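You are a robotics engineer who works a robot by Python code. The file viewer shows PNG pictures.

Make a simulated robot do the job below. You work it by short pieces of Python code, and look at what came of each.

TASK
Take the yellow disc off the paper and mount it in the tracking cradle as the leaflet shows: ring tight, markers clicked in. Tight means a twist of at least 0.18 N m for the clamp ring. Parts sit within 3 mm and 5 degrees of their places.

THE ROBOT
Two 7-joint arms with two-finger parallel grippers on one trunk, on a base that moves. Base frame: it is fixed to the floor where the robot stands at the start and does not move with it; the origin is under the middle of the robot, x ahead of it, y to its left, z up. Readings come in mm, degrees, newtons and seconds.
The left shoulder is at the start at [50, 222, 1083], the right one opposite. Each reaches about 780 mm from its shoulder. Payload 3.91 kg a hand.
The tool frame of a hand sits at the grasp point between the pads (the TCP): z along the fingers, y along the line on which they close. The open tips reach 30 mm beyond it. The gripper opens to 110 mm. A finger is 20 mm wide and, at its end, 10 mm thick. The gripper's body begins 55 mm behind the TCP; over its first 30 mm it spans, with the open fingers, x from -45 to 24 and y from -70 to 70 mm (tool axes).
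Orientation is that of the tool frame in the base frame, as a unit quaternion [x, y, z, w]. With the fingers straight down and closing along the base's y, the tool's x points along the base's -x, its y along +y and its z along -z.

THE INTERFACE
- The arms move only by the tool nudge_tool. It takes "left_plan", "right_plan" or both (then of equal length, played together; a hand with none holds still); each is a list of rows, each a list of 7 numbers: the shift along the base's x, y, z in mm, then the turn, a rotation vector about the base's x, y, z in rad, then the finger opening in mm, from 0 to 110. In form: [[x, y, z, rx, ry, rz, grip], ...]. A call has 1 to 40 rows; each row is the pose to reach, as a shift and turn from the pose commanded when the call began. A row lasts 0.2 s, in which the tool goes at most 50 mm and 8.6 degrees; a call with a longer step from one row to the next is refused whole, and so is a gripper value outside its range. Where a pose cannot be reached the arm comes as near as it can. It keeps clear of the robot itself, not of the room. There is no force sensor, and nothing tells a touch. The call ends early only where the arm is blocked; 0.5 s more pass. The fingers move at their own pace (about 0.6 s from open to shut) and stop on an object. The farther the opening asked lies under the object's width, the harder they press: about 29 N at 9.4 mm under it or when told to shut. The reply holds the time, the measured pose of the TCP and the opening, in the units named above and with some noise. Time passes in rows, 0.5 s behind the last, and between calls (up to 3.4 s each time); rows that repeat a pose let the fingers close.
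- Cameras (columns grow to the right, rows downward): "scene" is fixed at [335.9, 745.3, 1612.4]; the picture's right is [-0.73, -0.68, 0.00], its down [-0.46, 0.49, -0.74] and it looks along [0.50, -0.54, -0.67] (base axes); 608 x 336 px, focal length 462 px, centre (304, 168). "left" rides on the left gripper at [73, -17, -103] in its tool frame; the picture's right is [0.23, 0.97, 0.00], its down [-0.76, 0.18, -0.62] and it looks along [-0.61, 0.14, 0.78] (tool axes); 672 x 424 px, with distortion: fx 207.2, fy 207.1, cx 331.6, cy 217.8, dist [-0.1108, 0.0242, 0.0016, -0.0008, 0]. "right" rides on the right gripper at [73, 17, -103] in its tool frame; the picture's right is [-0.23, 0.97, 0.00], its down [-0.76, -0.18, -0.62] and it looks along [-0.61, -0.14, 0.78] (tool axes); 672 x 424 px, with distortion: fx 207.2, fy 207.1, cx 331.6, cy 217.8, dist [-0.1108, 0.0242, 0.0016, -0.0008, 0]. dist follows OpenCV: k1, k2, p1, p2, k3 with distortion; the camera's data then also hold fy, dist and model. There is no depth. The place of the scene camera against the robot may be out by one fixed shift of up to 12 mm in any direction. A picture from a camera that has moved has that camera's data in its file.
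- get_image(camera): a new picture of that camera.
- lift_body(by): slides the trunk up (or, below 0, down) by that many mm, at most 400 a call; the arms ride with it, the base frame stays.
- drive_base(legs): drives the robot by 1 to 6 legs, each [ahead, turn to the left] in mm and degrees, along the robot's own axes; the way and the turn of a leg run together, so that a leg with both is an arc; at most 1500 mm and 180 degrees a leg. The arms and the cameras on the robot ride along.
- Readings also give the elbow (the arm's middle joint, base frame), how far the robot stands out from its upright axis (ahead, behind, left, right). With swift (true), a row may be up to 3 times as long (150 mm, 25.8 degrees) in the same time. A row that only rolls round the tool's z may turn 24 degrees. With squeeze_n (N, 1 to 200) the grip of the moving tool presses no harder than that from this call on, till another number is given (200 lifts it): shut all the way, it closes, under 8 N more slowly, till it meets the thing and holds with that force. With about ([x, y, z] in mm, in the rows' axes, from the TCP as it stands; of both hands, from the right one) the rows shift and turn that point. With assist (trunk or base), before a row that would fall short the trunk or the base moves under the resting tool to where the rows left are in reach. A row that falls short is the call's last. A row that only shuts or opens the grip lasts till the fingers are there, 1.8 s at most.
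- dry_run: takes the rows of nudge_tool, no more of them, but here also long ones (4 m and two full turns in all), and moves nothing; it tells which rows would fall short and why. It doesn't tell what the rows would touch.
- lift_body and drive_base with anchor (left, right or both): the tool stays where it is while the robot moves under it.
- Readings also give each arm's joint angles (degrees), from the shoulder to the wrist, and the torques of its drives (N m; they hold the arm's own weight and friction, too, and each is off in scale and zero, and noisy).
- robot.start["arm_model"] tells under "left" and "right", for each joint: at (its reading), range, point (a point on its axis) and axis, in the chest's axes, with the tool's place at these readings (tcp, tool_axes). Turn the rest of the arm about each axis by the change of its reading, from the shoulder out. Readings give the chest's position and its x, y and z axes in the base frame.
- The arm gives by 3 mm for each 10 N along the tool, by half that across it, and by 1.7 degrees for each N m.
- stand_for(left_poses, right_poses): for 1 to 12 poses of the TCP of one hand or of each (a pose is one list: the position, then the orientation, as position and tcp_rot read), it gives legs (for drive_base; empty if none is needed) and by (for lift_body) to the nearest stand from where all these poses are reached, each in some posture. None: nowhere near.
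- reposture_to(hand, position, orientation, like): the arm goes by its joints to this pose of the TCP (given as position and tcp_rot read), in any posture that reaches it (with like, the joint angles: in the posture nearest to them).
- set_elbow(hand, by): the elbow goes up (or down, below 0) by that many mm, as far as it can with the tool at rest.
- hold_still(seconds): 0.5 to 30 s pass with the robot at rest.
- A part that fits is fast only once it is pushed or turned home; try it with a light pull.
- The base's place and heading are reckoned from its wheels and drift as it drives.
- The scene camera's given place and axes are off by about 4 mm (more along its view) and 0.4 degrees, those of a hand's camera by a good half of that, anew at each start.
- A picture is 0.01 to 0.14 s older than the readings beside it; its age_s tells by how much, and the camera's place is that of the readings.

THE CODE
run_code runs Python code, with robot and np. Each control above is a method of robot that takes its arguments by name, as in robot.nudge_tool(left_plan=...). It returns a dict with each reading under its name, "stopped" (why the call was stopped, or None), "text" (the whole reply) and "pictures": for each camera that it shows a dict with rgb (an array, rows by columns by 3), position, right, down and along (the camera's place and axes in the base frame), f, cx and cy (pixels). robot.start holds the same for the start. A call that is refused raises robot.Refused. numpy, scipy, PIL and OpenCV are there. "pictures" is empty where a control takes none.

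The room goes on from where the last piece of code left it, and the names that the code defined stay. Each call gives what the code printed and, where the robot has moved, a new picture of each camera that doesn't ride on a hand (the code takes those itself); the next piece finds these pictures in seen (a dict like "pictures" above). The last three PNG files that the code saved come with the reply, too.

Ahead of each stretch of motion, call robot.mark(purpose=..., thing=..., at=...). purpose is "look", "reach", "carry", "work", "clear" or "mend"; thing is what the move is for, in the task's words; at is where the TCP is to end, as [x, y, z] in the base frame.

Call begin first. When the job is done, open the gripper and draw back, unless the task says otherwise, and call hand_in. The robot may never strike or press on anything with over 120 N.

Request:
begin()

```text
The code runs in /workdir/runs/start0.
clock: 0.0
left_position: [375.1, 149.7, 1063.8]
left_tcp_rot: [-0.001, 1.0, 0.0, 0.0]
left_grip_width: 110.2
left_joint angles: [111.0, 41.7, -81.5, 108.6, -67.3, 105.5, -108.6]
left_joint torques: [10.2, -1.28, 5.39, -1.63, 0.03, -0.1, 0.05]
left_elbow: [268.4, 408.5, 1170.1]
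right_position: [361.2, -179.9, 1027.1]
right_tcp_rot: [0.0, 1.0, 0.0, 0.0]
right_grip_width: 109.8
right_joint angles: [89.5, 45.6, -61.5, 116.6, -76.8, 115.2, -106.1]
right_joint torques: [10.91, 0.7, 6.76, 0.62, 0.07, -0.02, 0.2]
right_elbow: [271.6, -422.6, 1092.7]
trunk travel left (down, up): [-325.0, 157.0]
robot x, y, heading: [2.4, 0.4, 0.2]
stands out: [420.0, 293.0, 468.0, 492.0]
chest position: [-0.2, -0.6, 1082.9]
chest axes: [[1.0, 0.0, 0.0], [0.0, 1.0, 0.0], [0.0, 0.0, 1.0]]
at 0 s; pictures: scene
```

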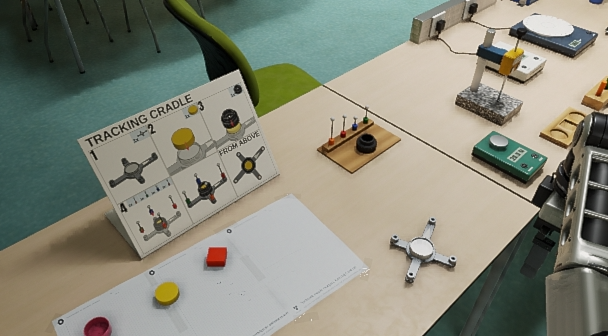

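```python
import numpy as np, cv2
from PIL import Image
print(robot.start.keys())
print(robot.start['text'] if 'text' in robot.start else '')
print(robot.start['arm_model'])
P={}
for c in ['scene','left','right']:
    r=robot.get_image(camera=c)
    P[c]=r['pictures'][c]
    print(c,{k:v for k,v in P[c].items() if k!='rgb'})
def save(name,rgb,s=1,box=None):
    im=Image.fromarray(rgb)
    if box: im=im.crop(box)
    im=im.resize((int(im.width*s),int(im.height*s)),Image.LANCZOS)
    im.save(name)
save('scene.png',P['scene']['rgb'],3)
save('left.png',P['left']['rgb'],2)
save('right.png',P['right']['rgb'],2)
```

```text
dict_keys(['stopped', 'text', 'clock', 'left_position', 'left_tcp_rot', 'left_grip_width', 'left_joint angles', 'left_joint torques', 'left_elbow', 'right_position', 'right_tcp_rot', 'right_grip_width', 'right_joint angles', 'right_joint torques', 'right_elbow', 'trunk travel left (down, up)', 'robot x, y, heading', 'stands out', 'chest position', 'chest axes', 'pictures', 'arm_model'])
clock: 0.0
left_position: [375.1, 149.7, 1063.8]
left_tcp_rot: [-0.001, 1.0, 0.0, 0.0]
left_grip_width: 110.2
left_joint angles: [111.0, 41.7, -81.5, 108.6, -67.3, 105.5, -108.6]
left_joint torques: [10.2, -1.28, 5.39, -1.63, 0.03, -0.1, 0.05]
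left_elbow: [268.4, 408.5, 1170.1]
right_position: [361.2, -179.9, 1027.1]
right_tcp_rot: [0.0, 1.0, 0.0, 0.0]
right_grip_width: 109.8
right_joint angles: [89.5, 45.6, -61.5, 116.6, -76.8, 115.2, -106.1]
right_joint torques: [10.91, 0.7, 6.76, 0.62, 0.07, -0.02, 0.2]
right_elbow: [271.6, -422.6, 1092.7]
trunk travel left (down, up): [-325.0, 157.0]
robot x, y, heading: [2.4, 0.4, 0.2]
stands out: [420.0, 293.0, 468.0, 492.0]
chest position: [-0.2, -0.6, 1082.9]
chest axes: [[1.0, 0.0, 0.0], [0.0, 1.0, 0.0], [0.0, 0.0, 1.0]]
{'left': {'at': [110.96, 41.69, -81.5, 108.63, -67.27, 105.54, -108.62], 'range': [[-66.0, 170.0], [-23.0, 147.0], [-147.0, 147.0], [2.0, 144.0], [-164.0, 164.0], [-115.0, 115.0], [-172.0, 172.0]], 'point': [[50.0, 157.8, 0.0], [50.0, 222.2, 0.0], [112.3, 281.6, 23.9], [268.8, 405.4, 87.0], [314.1, 329.2, 119.2], [374.6, 150.5, 171.7], [374.6, 150.5, 116.7]], 'axis': [[0.0, -1.0, 0.0], [-0.3577, 0.0, 0.9338], [-0.6974, -0.6651, -0.2672], [0.4456, -0.1104, -0.8884], [-0.3092, 0.9123, -0.2684], [0.9471, 0.321, 0.0003], [-0.0004, 0.0004, 1.0]], 'slides': [False, False, False, False, False, False, False], 'tcp': [374.7, 150.4, -18.3], 'tool_axes': [[-1.0, -0.0018, -0.0004], [-0.0018, 1.0, -0.0004], [0.0004, -0.0004, -1.0]]}, 'right': {'at': [89.54, 45.61, -61.46, 116.61, -76.79, 115.16, -106.12], 'range': [[-66.0, 170.0], [-23.0, 147.0], [-147.0, 147.0], [2.0, 144.0], [-164.0, 164.0], [-115.0, 115.0], [-172.0, 172.0]], 'point': [[50.0, -157.8, 0.0], [50.0, -222.2, 0.0], [112.5, -286.0, -0.5], [270.8, -422.6, 7.8], [312.1, -349.7, 51.1], [361.4, -179.5, 134.4], [361.4, -179.5, 79.4]], 'axis': [[0.0, -1.0, 0.0], [-0.008, 0.0, -1.0], [0.6995, -0.7146, -0.0056], [-0.3344, -0.3343, 0.8812], [0.2513, 0.8695, 0.4252], [-0.9607, 0.2776, 0.0001], [-0.0001, 0.0, -1.0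]], 'slides': [False, False, False, False, False, False, False], 'tcp': [361.3, -179.5, -55.6], 'tool_axes': [[-1.0, 0.0, 0.0001], [0.0, 1.0, 0.0], [-0.0001, 0.0, -1.0]]}}
scene {'position': array([ 335.9,  745.3, 1612.4]), 'right': array([-0.7311, -0.6823,  0.    ]), 'down': array([-0.4599,  0.4928, -0.7387]), 'along': array([ 0.504 , -0.5401, -0.674 ]), 'f': 461.6, 'cx': 304.0, 'cy': 168.0, 'age_s': 0.063}
left {'position': array([ 301. ,  133.3, 1167.6]), 'right': array([-2.291e-01,  9.734e-01,  2.000e-04]), 'down': array([0.7615, 0.1791, 0.623 ]), 'along': array([ 0.6063,  0.1428, -0.7823]), 'f': 207.2, 'cx': 331.6, 'cy': 217.8, 'fy': 207.1, 'dist': array([-0.1108,  0.0242,  0.0016, -0.0008,  0.    ]), 'model': 'radial', 'age_s': 0.05}
right {'position': array([ 288.7, -162.7, 1130.4]), 'right': array([2.273e-01, 9.738e-01, 9.000e-04]), 'down': array([ 0.7615, -0.1782,  0.6232]), 'along': array([ 0.6071, -0.141 , -0.782 ]), 'f': 207.2, 'cx': 331.6, 'cy': 217.8, 'fy': 207.1, 'dist': array([-0.1108,  0.0242,  0.0016, -0.0008,  0.    ]), 'model': 'radial', 'age_s': 0.025}
at 0 s; pictures: scene.png, left.png, right.png
```

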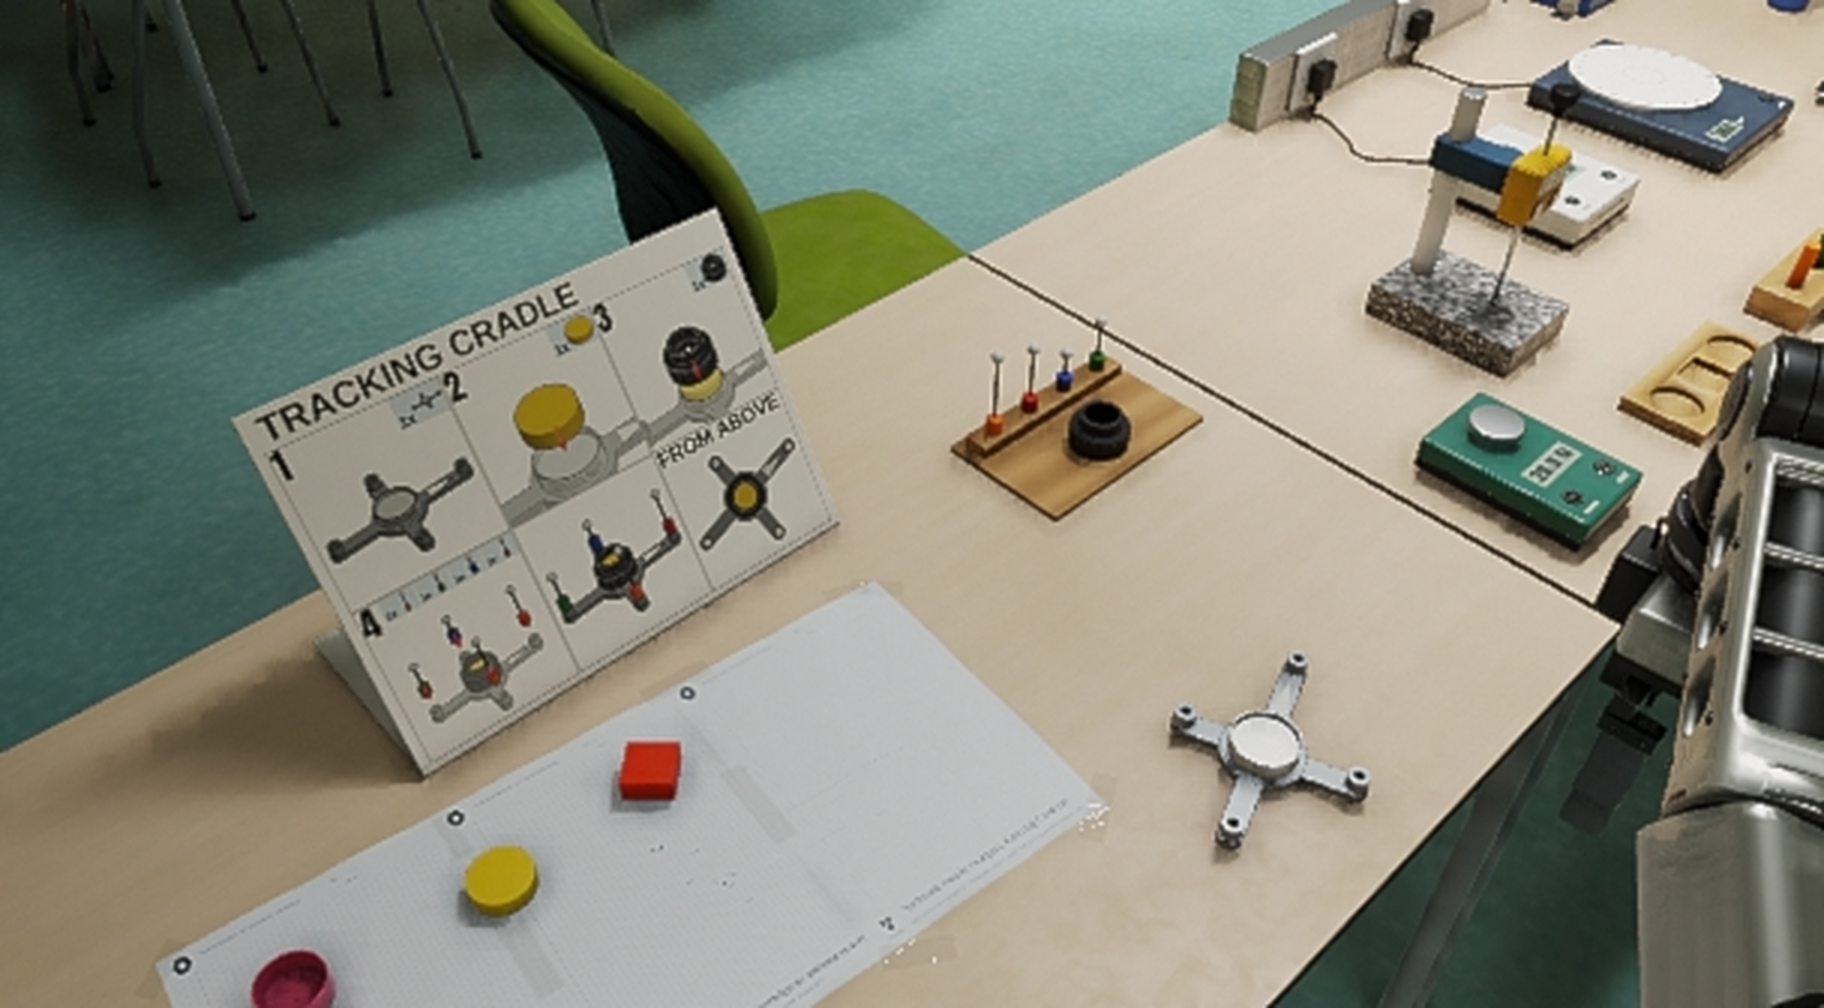

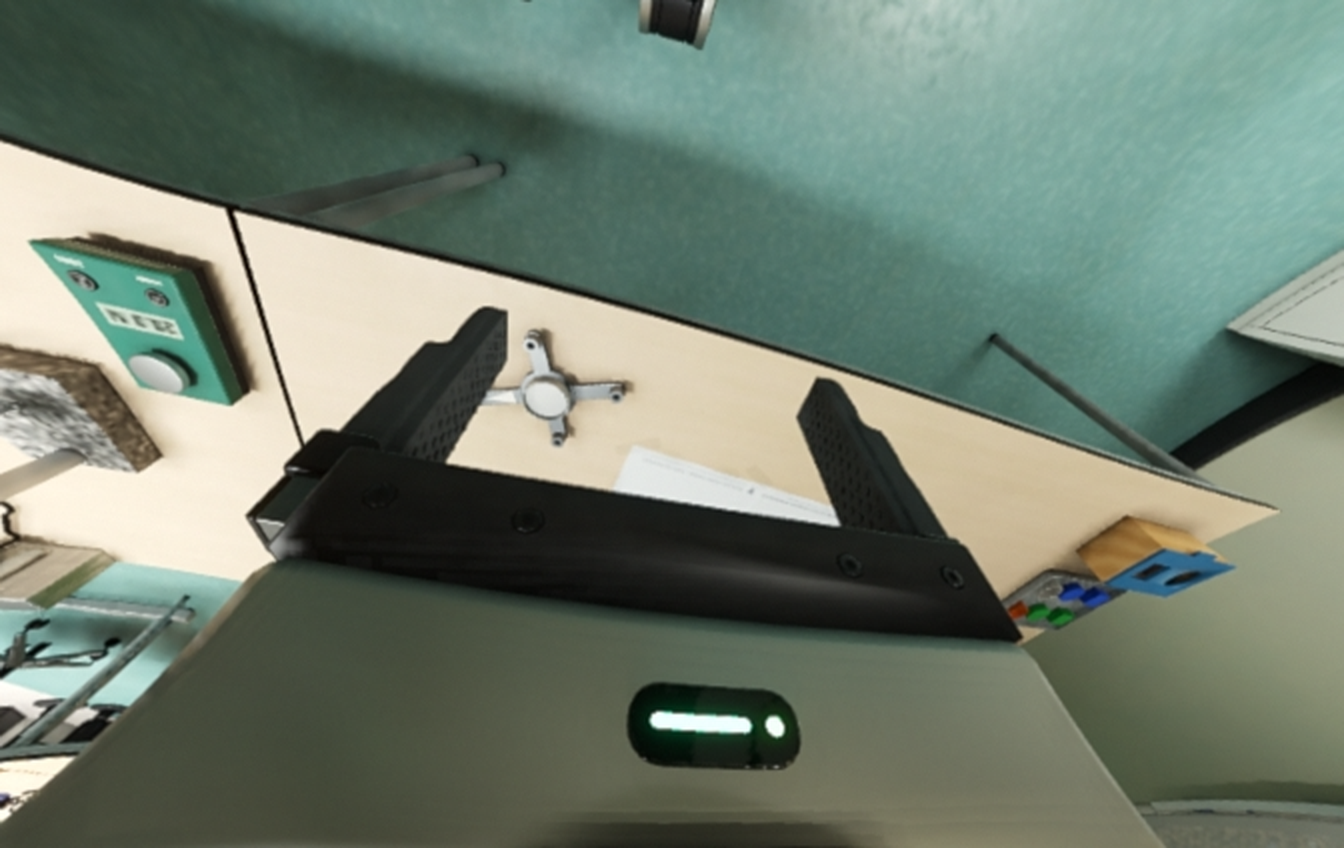

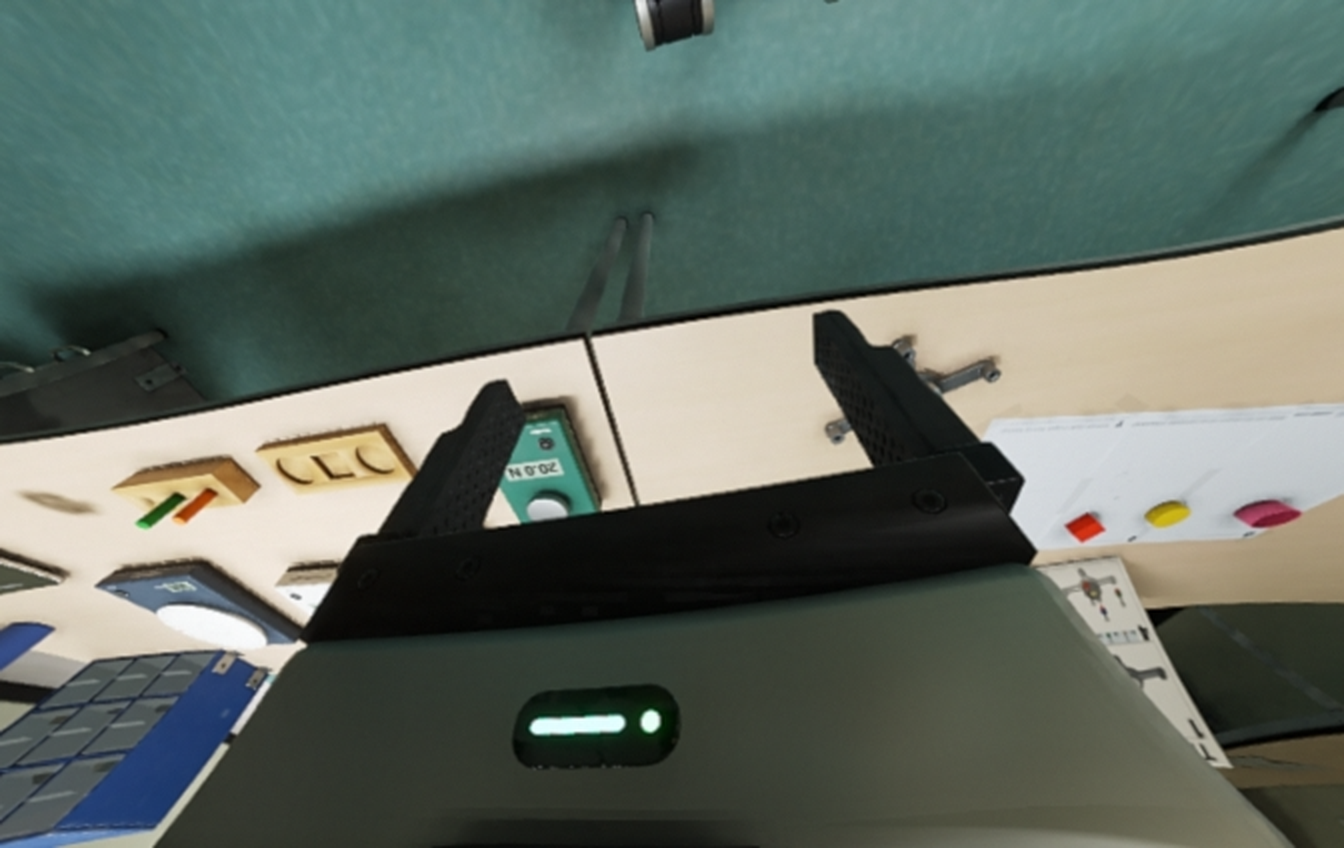

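```python
def avg(cam,n=8):
    ims=[];p=None
    for i in range(n):
        r=robot.get_image(camera=cam); p=r['pictures'][cam]; ims.append(p['rgb'].astype(np.float32))
    q=dict(p); q['rgb']=np.clip(np.mean(ims,0),0,255).astype(np.uint8); q['clock']=r.get('clock')
    return q
S=avg('scene',10); print(S['clock'])
src=np.float32([[233,418],[718,208],[838,524],[424,775]])/3
W,H=1500,1050
M=cv2.getPerspectiveTransform(src-0.33,np.float32([[0,0],[W,0],[W,H],[0,H]]))
Image.fromarray(cv2.warpPerspective(S['rgb'],M,(W,H),flags=cv2.INTER_LANCZOS4)).save('leaf.png')
save('rack.png',S['rgb'],10,(305,95,415,180))
save('cradle.png',S['rgb'],10,(380,205,470,295))
```

```text
None
at 0 s; pictures: leaf.png, rack.png, cradle.png
```

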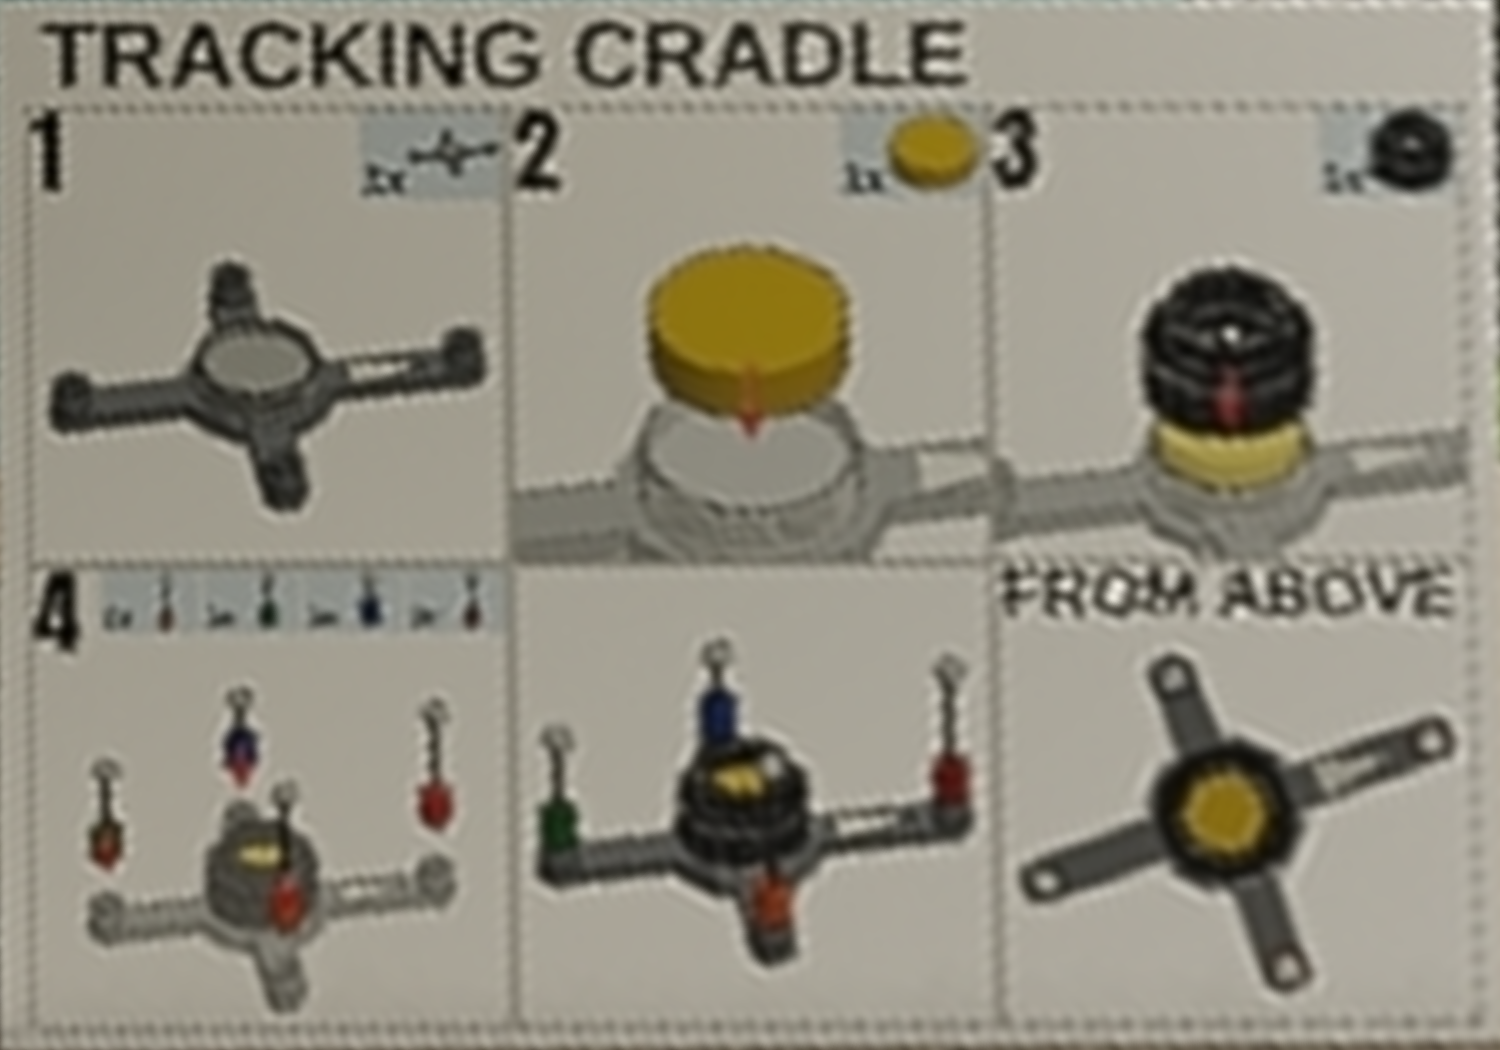

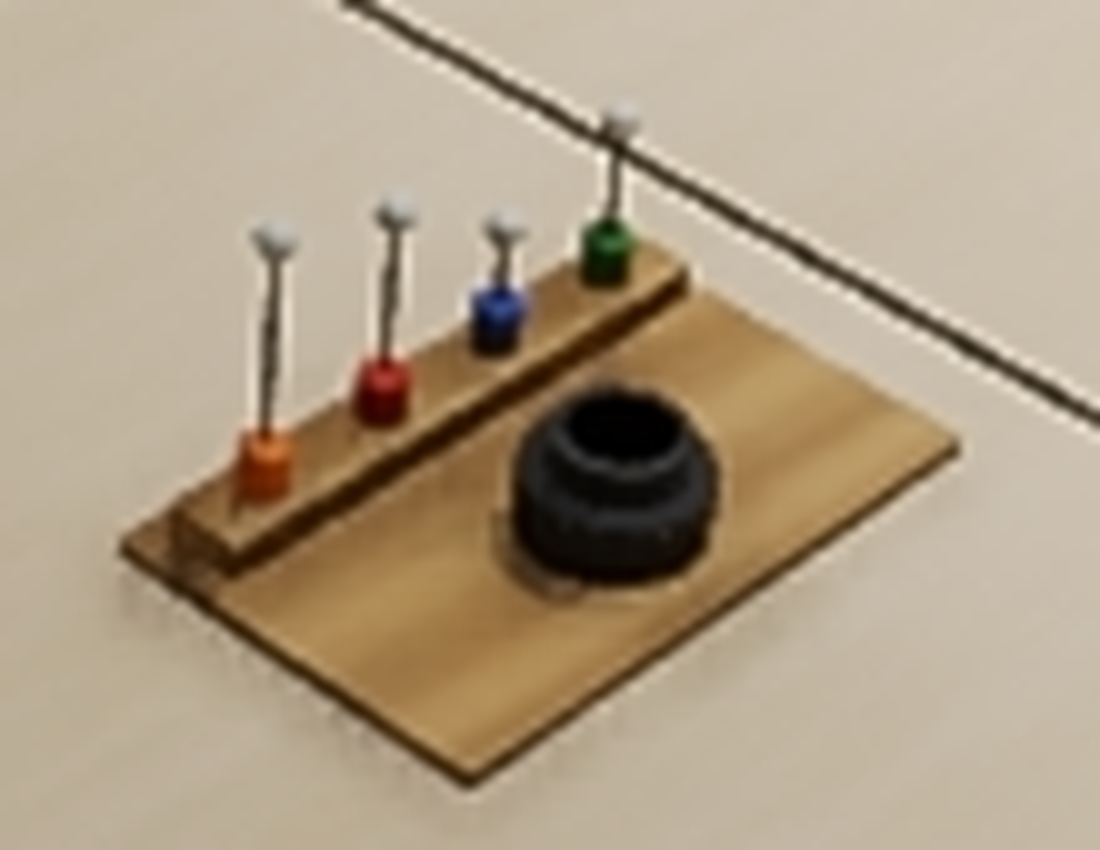

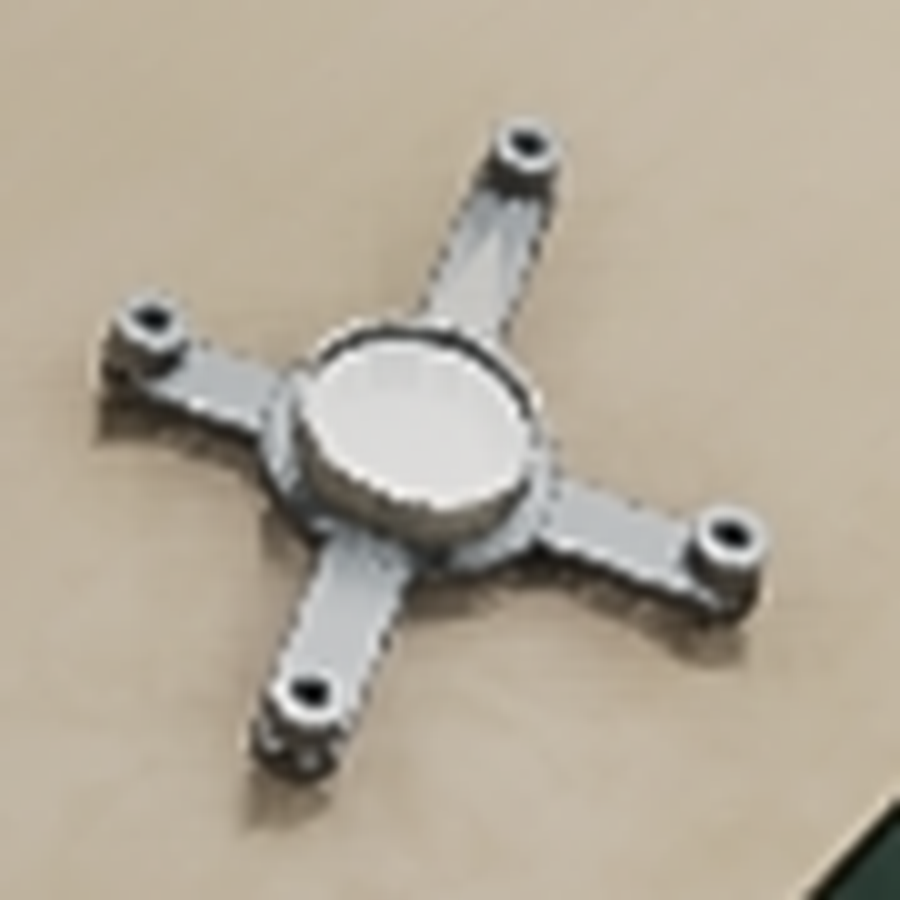

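```python
from scipy.spatial.transform import Rotation as Rot
from scipy.optimize import least_squares
def ray(p,u,v):
    if 'dist' in p:
        K=np.array([[p['f'],0,p['cx']],[0,p['fy'],p['cy']],[0,0,1]])
        xy=cv2.undistortPointsIter(np.array([[[u,v]]],float),K,np.array(p['dist']),None,None,(3,100,1e-10))[0,0]
    else: xy=np.array([(u-p['cx'])/p['f'],(v-p['cy'])/p['f']])
    d=xy[0]*p['right']+xy[1]*p['down']+p['along']
    return np.array(p['position'],float),d/np.linalg.norm(d)
def onz(p,u,v,z):
    o,d=ray(p,u,v); return o+d*(z-o[2])/d[2]
def proj(p,X):
    X=np.atleast_2d(X)-p['position']
    Rm=np.linalg.inv(np.array([p['right'],p['down'],p['along']]).T)
    c=X@Rm.T
    x=c[:,0]/c[:,2];y=c[:,1]/c[:,2]
    if 'dist' in p:
        k1,k2,p1,p2,k3=p['dist'];r2=x*x+y*y;g=1+k1*r2+k2*r2*r2+k3*r2**3
        x,y=x*g+2*p1*x*y+p2*(r2+2*x*x),y*g+p1*(r2+2*y*y)+2*p2*x*y
    return np.c_[x*p['f']+p['cx'],y*p.get('fy',p['f'])+p['cy']]
def tri(obs):
    A=np.zeros((3,3));b=np.zeros(3);rs=[]
    for p,u,v in obs:
        o,d=ray(p,u,v);Q=np.eye(3)-np.outer(d,d);A+=Q;b+=Q@o;rs.append((o,Q))
    X=np.linalg.solve(A,b)
    return X,[float(np.linalg.norm(Q@(X-o))) for o,Q in rs]
L0=avg('left',8);R0=avg('right',8)
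save('l.png',L0['rgb'],10,(230,150,330,240))
save('r.png',R0['rgb'],5,(400,150,672,300))
save('s.png',S['rgb'],6,(40,180,400,336))
```

```text
at 0 s; pictures: l.png, r.png
```

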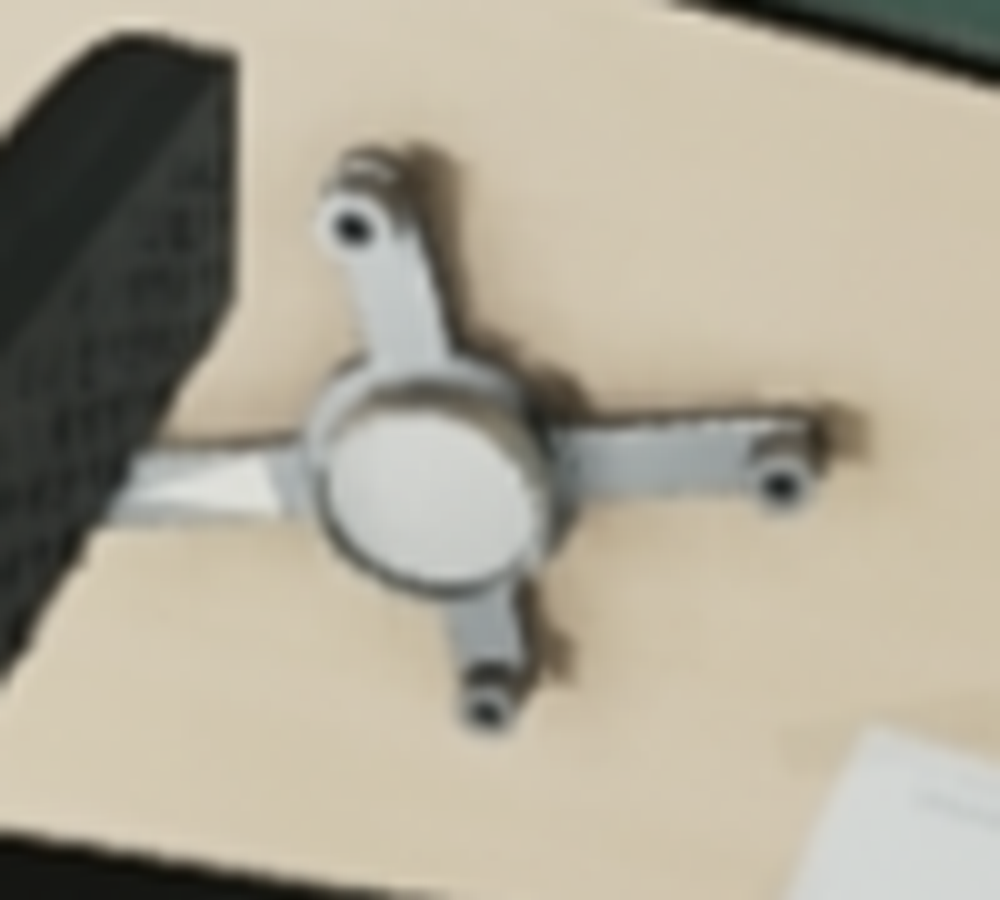

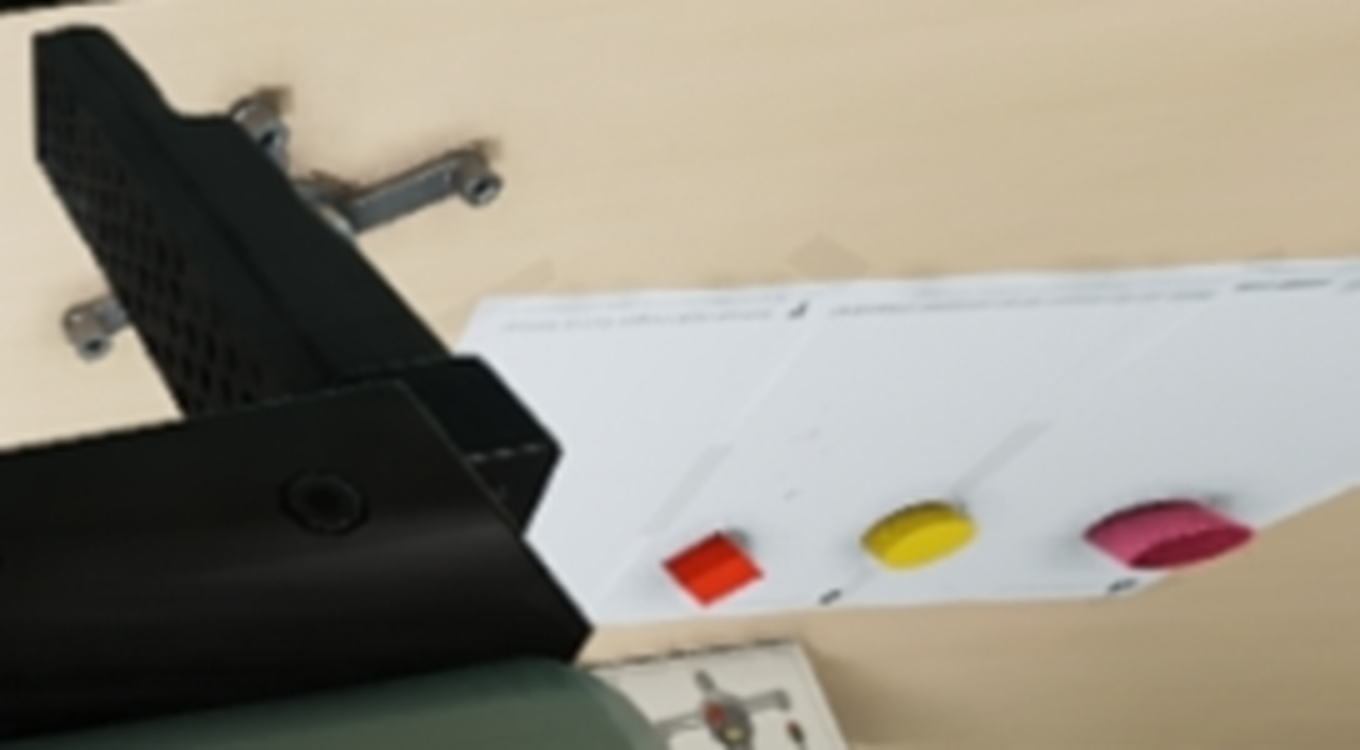

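```python
def cp(box,s,x,y): return (box[0]+x/s-0.5, box[1]+y/s-0.5)
sb=(380,205);lb=(230,150);rb=(400,150)
def o(p,b,s,x,y): return (p,)+cp(b,s,x,y)
print('near(orange)',tri([o(S,sb,10,730,535),o(L0,lb,10,353,228),o(R0,rb,5,268,138)]))
print('left(green)',tri([o(S,sb,10,310,691),o(L0,lb,10,780,484),o(R0,rb,5,484,187)]))
print('far(blue)',tri([o(S,sb,10,151,319),o(L0,lb,10,487,711)]))
print('arrow(red)',tri([o(S,sb,10,526,144),o(R0,rb,5,92,345)]))
print('hub',tri([o(S,sb,10,417,422),o(L0,lb,10,435,490)]))
print('paper corner',tri([o(S,(0,0),3,1108,808),o(L0,lb,10,870,728),o(R0,rb,5,482,297)]))
print('disc top',tri([o(S,(0,0),3,501,876),o(R0,rb,5,925,545)]))
print('mark',tri([o(S,(0,0),3,456,817),o(R0,rb,5,830,598)]))
print('mark',tri([o(S,(0,0),3,182,965),o(R0,rb,5,1122,586)]))
print('tablecorner',tri([o(S,(0,0),3,1618,624),o(L0,(0,0),2,231,210),o(R0,(0,0),2,588,336)]))
```

```text
near(orange) (array([529.30561374,  40.5151156 , 752.07229883]), [6.846711096910387, 4.821876389374317, 3.8364175138847045])
left(green) (array([574.81225343, 143.51671718, 752.94287529]), [5.772114190289039, 4.5192320104257515, 3.51018289782046])
far(blue) (array([662.37867847,  77.72270803, 747.860275  ]), [4.562742434024089, 4.56274243402417])
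arrow(red) (array([626.33391861, -29.20424515, 750.54132321]), [5.085024093771707, 5.085024093771865])
hub (array([599.48278914,  58.71379345, 743.75957101]), [3.5422877819902436, 3.5422877819902734])
paper corner (array([661.198987  , 180.11093794, 729.56245565]), [8.328545683517126, 5.032542055225991, 4.081535769542174])
disc top (array([934.74322701, 539.84696516, 746.82104435]), [3.7794227545995316, 3.779422754599589])
mark (array([1011.71066169,  530.32974482,  732.42845937]), [2.835494436784799, 2.8354944367849426])
mark (array([1044.16504894,  729.06742145,  732.95444662]), [2.092503828148658, 2.0925038281485144])
tablecorner (array([ 450.81754226, -283.64139124,  723.87364237]), [7.319802666901343, 6.5734617014957974, 1.9519826809273484])
at 0 s; pictures: none, as the robot has not moved
```

```python
ZT=733
kb=(305,95)
for n,(x,y),z in [('board L',(120,548),ZT+4),('board near',(468,778),ZT+4),('board R',(960,442),ZT+4),('orange base',(263,485),ZT+18),('red',(381,410),ZT+18),('blue',(496,340),ZT+18),('green',(604,272),ZT+18),('ring top',(625,425),ZT+40),('ring bot',(612,530),ZT+5)]:
    print(n,onz(S,*cp(kb,10,x,y),z).round(1))
for n,(x,y),z in [('leaf bl',(424,775),ZT),('leaf br',(838,524),ZT),('red block',(652,765),ZT+15),('cup',(293,975),ZT+25),('table far',(970,257),ZT),('table near',(1270,1005),ZT),('gauge',(1530,470),ZT+20)]:
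    print(n,onz(S,*cp((0,0),3,x,y),z).round(1))
for n,(x,y),z in [('table corner left',(1277,511),ZT),('leg',(993,340),0),('leg',(500,170),0),('leg',(475,160),0),('box',(1140,560),ZT+20),('wheel',(680,30),50)]:
    print(n,onz(L0,*cp((0,0),2,x,y),z).round(1))
for n,(x,y),z in [('wheel',(680,30),50),('leg',(648,215),0),('leg',(622,218),0)]:
    print(n,onz(R0,*cp((0,0),2,x,y),z).round(1))
def qdown(yaw_deg,tilt=0):
    return (Rot.from_euler('z',yaw_deg,degrees=True)*Rot.from_euler('y',-tilt,degrees=True)*Rot.from_quat([0,1,0,0])).as_quat()
def pose(p,yaw=0,tilt=0): return list(map(float,p))+list(map(float,qdown(yaw,tilt)))
for lp,rp in [([pose([935,540,765])],None),([pose([935,540,765]),pose([600,58,790])],None),([pose([935,540,765]),pose([600,58,790])],[pose([600,58,790]),pose([900,-150,790])])]:
    kw={'left_poses':lp}
    if rp: kw['right_poses']=rp
    r=robot.stand_for(**kw); print(r['text'])
```

```text
board L [1019.3  -41.   737. ]
board near [882.1 -33.1 737. ]
board R [ 866.8 -251.4  737. ]
orange base [996.9 -78.6 751. ]
red [ 994.1 -129.8  751. ]
blue [ 990.3 -180.3  751. ]
green [ 987.3 -230.5  751. ]
ring top [ 920.8 -150.5  773. ]
ring bot [ 917.8 -145.5  738. ]
leaf bl [1059.5  527.   733. ]
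leaf br [1027.4  107.1  733. ]
red block [927.3 406.  748. ]
cup [960.4 683.1 758. ]
table far [1240.1 -320.8  733. ]
table near [476.1 242.2 733. ]
gauge [ 585.6 -378.4  753. ]
table corner left [ 546.7 1333.9  733. ]
leg [ 569.7 1292.6    0. ]
leg [ 473.4 -244.4    0. ]
leg [ 462.2 -307.1    0. ]
box [ 708.1 1204.1  753. ]
wheel [119.8 124.9  50. ]
wheel [128.7 -91.5  50. ]
leg [ 465.2 -244.3    0. ]
leg [ 456.8 -309.6    0. ]
legs: [[0.0, 45.0], [424.3, 0.0], [0.0, -75.0]]
by: -100.0
legs: [[0.0, 45.0], [424.3, 0.0], [0.0, -75.0]]
by: -100.0
legs: None
by: None
at 0 s; pictures: scene
```

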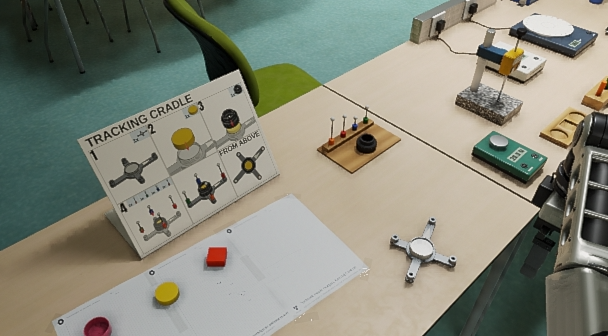

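```python
def ortho(p,x0,x1,y0,y1,z,s=1.0):
    # top view: up=+x, left=+y
    xs=np.arange(x1,x0,-1/s);ys=np.arange(y1,y0,-1/s)
    X,Y=np.meshgrid(xs,ys,indexing='ij')
    Pts=np.c_[X.ravel(),Y.ravel(),np.full(X.size,z)]
    uv=proj(p,Pts).astype(np.float32)
    d=(Pts-p['position']); cs=d@p['along']/np.linalg.norm(d,axis=1)
    uv[cs<0.42]=-10
    return cv2.remap(p['rgb'],uv[:,0].reshape(X.shape),uv[:,1].reshape(X.shape),cv2.INTER_CUBIC)
a=np.vstack([L0['rgb'][:70,200:460],R0['rgb'][:70,200:460]])
save('a.png',a,6)
save('b.png',np.hstack([ortho(L0,-200,800,-700,700,0,0.6),ortho(R0,-200,800,-700,700,0,0.6)]))
save('c.png',ortho(S,400,1300,-500,800,733,1.2))
```

```text
at 0 s; pictures: a.png, b.png, c.png
```

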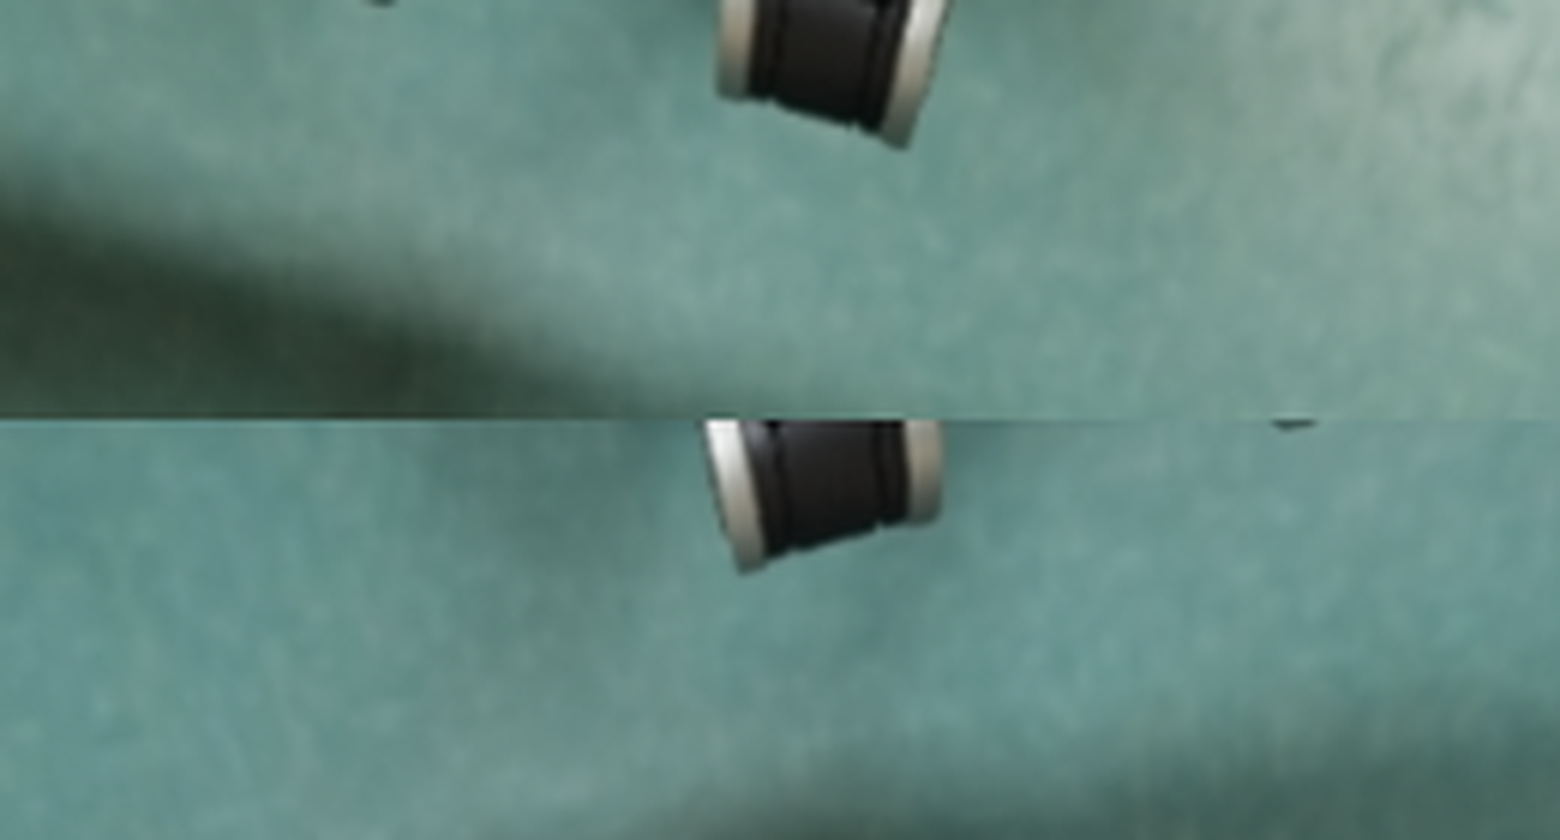

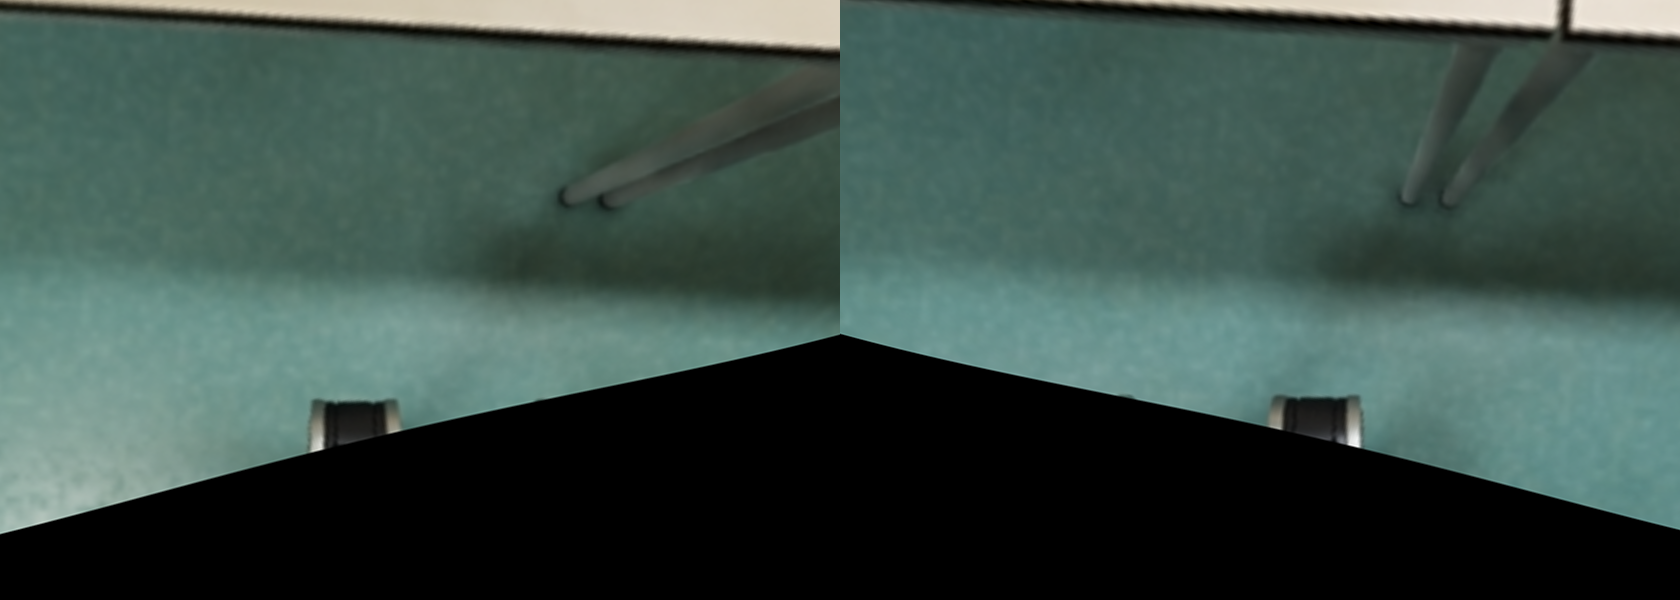

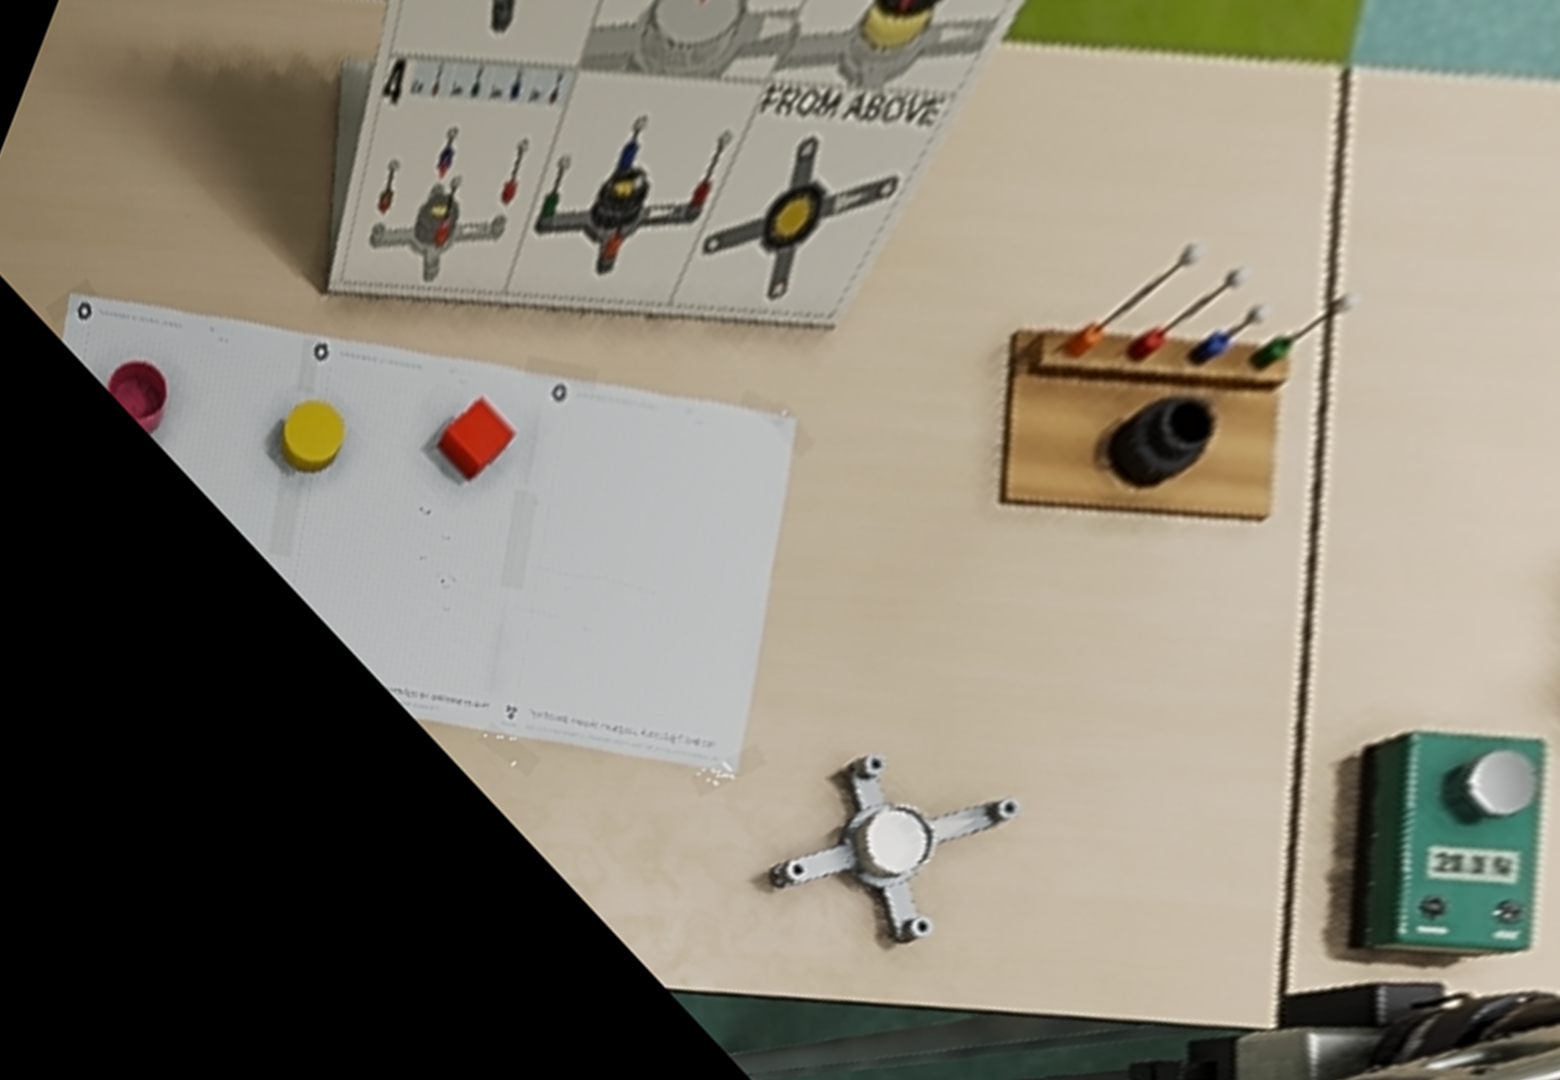

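```python
def legs2pose(legs,start=(0,0,0)):
    x,y,h=start
    for a,t in legs:
        hh=np.radians(h);tt=np.radians(t)
        if abs(tt)<1e-6: x+=a*np.cos(hh);y+=a*np.sin(hh)
        else:
            r=a/tt;x+=r*(np.sin(hh+tt)-np.sin(hh));y+=-r*(np.cos(hh+tt)-np.cos(hh))
        h+=t
    return np.round([x,y,h],1)
def sf(lp=None,rp=None):
    kw={}
    if lp: kw['left_poses']=lp
    if rp: kw['right_poses']=rp
    r=robot.stand_for(**kw)
    return (legs2pose(r['legs']) if r['legs'] is not None else None, r['by'])
for x in [800,900,950,1000,1050,1100,1200]:
    print(x,sf([pose([x,372,765])],[pose([x,-72,765])]))
print(sf([pose([935,540,765],15,20),pose([600,58,790],-30,20)],[pose([600,58,790]),pose([920,-148,790]),pose([987,-230,780],0,30)]))
print(sf([pose([935,540,765],15,30),pose([600,58,790],-30,30)],[pose([600,58,790]),pose([920,-148,790],0,10),pose([987,-230,780],0,35)]))
```

```text
800 (array([299.9, 150.2,   0. ]), 0.0)
900 (array([299.9, 150.2,   0. ]), -100.0)
950 (None, None)
1000 (None, None)
1050 (None, None)
1100 (None, None)
1200 (None, None)
(None, None)
(array([299.9, 150.2,   0. ]), -100.0)
at 0 s; pictures: scene
```

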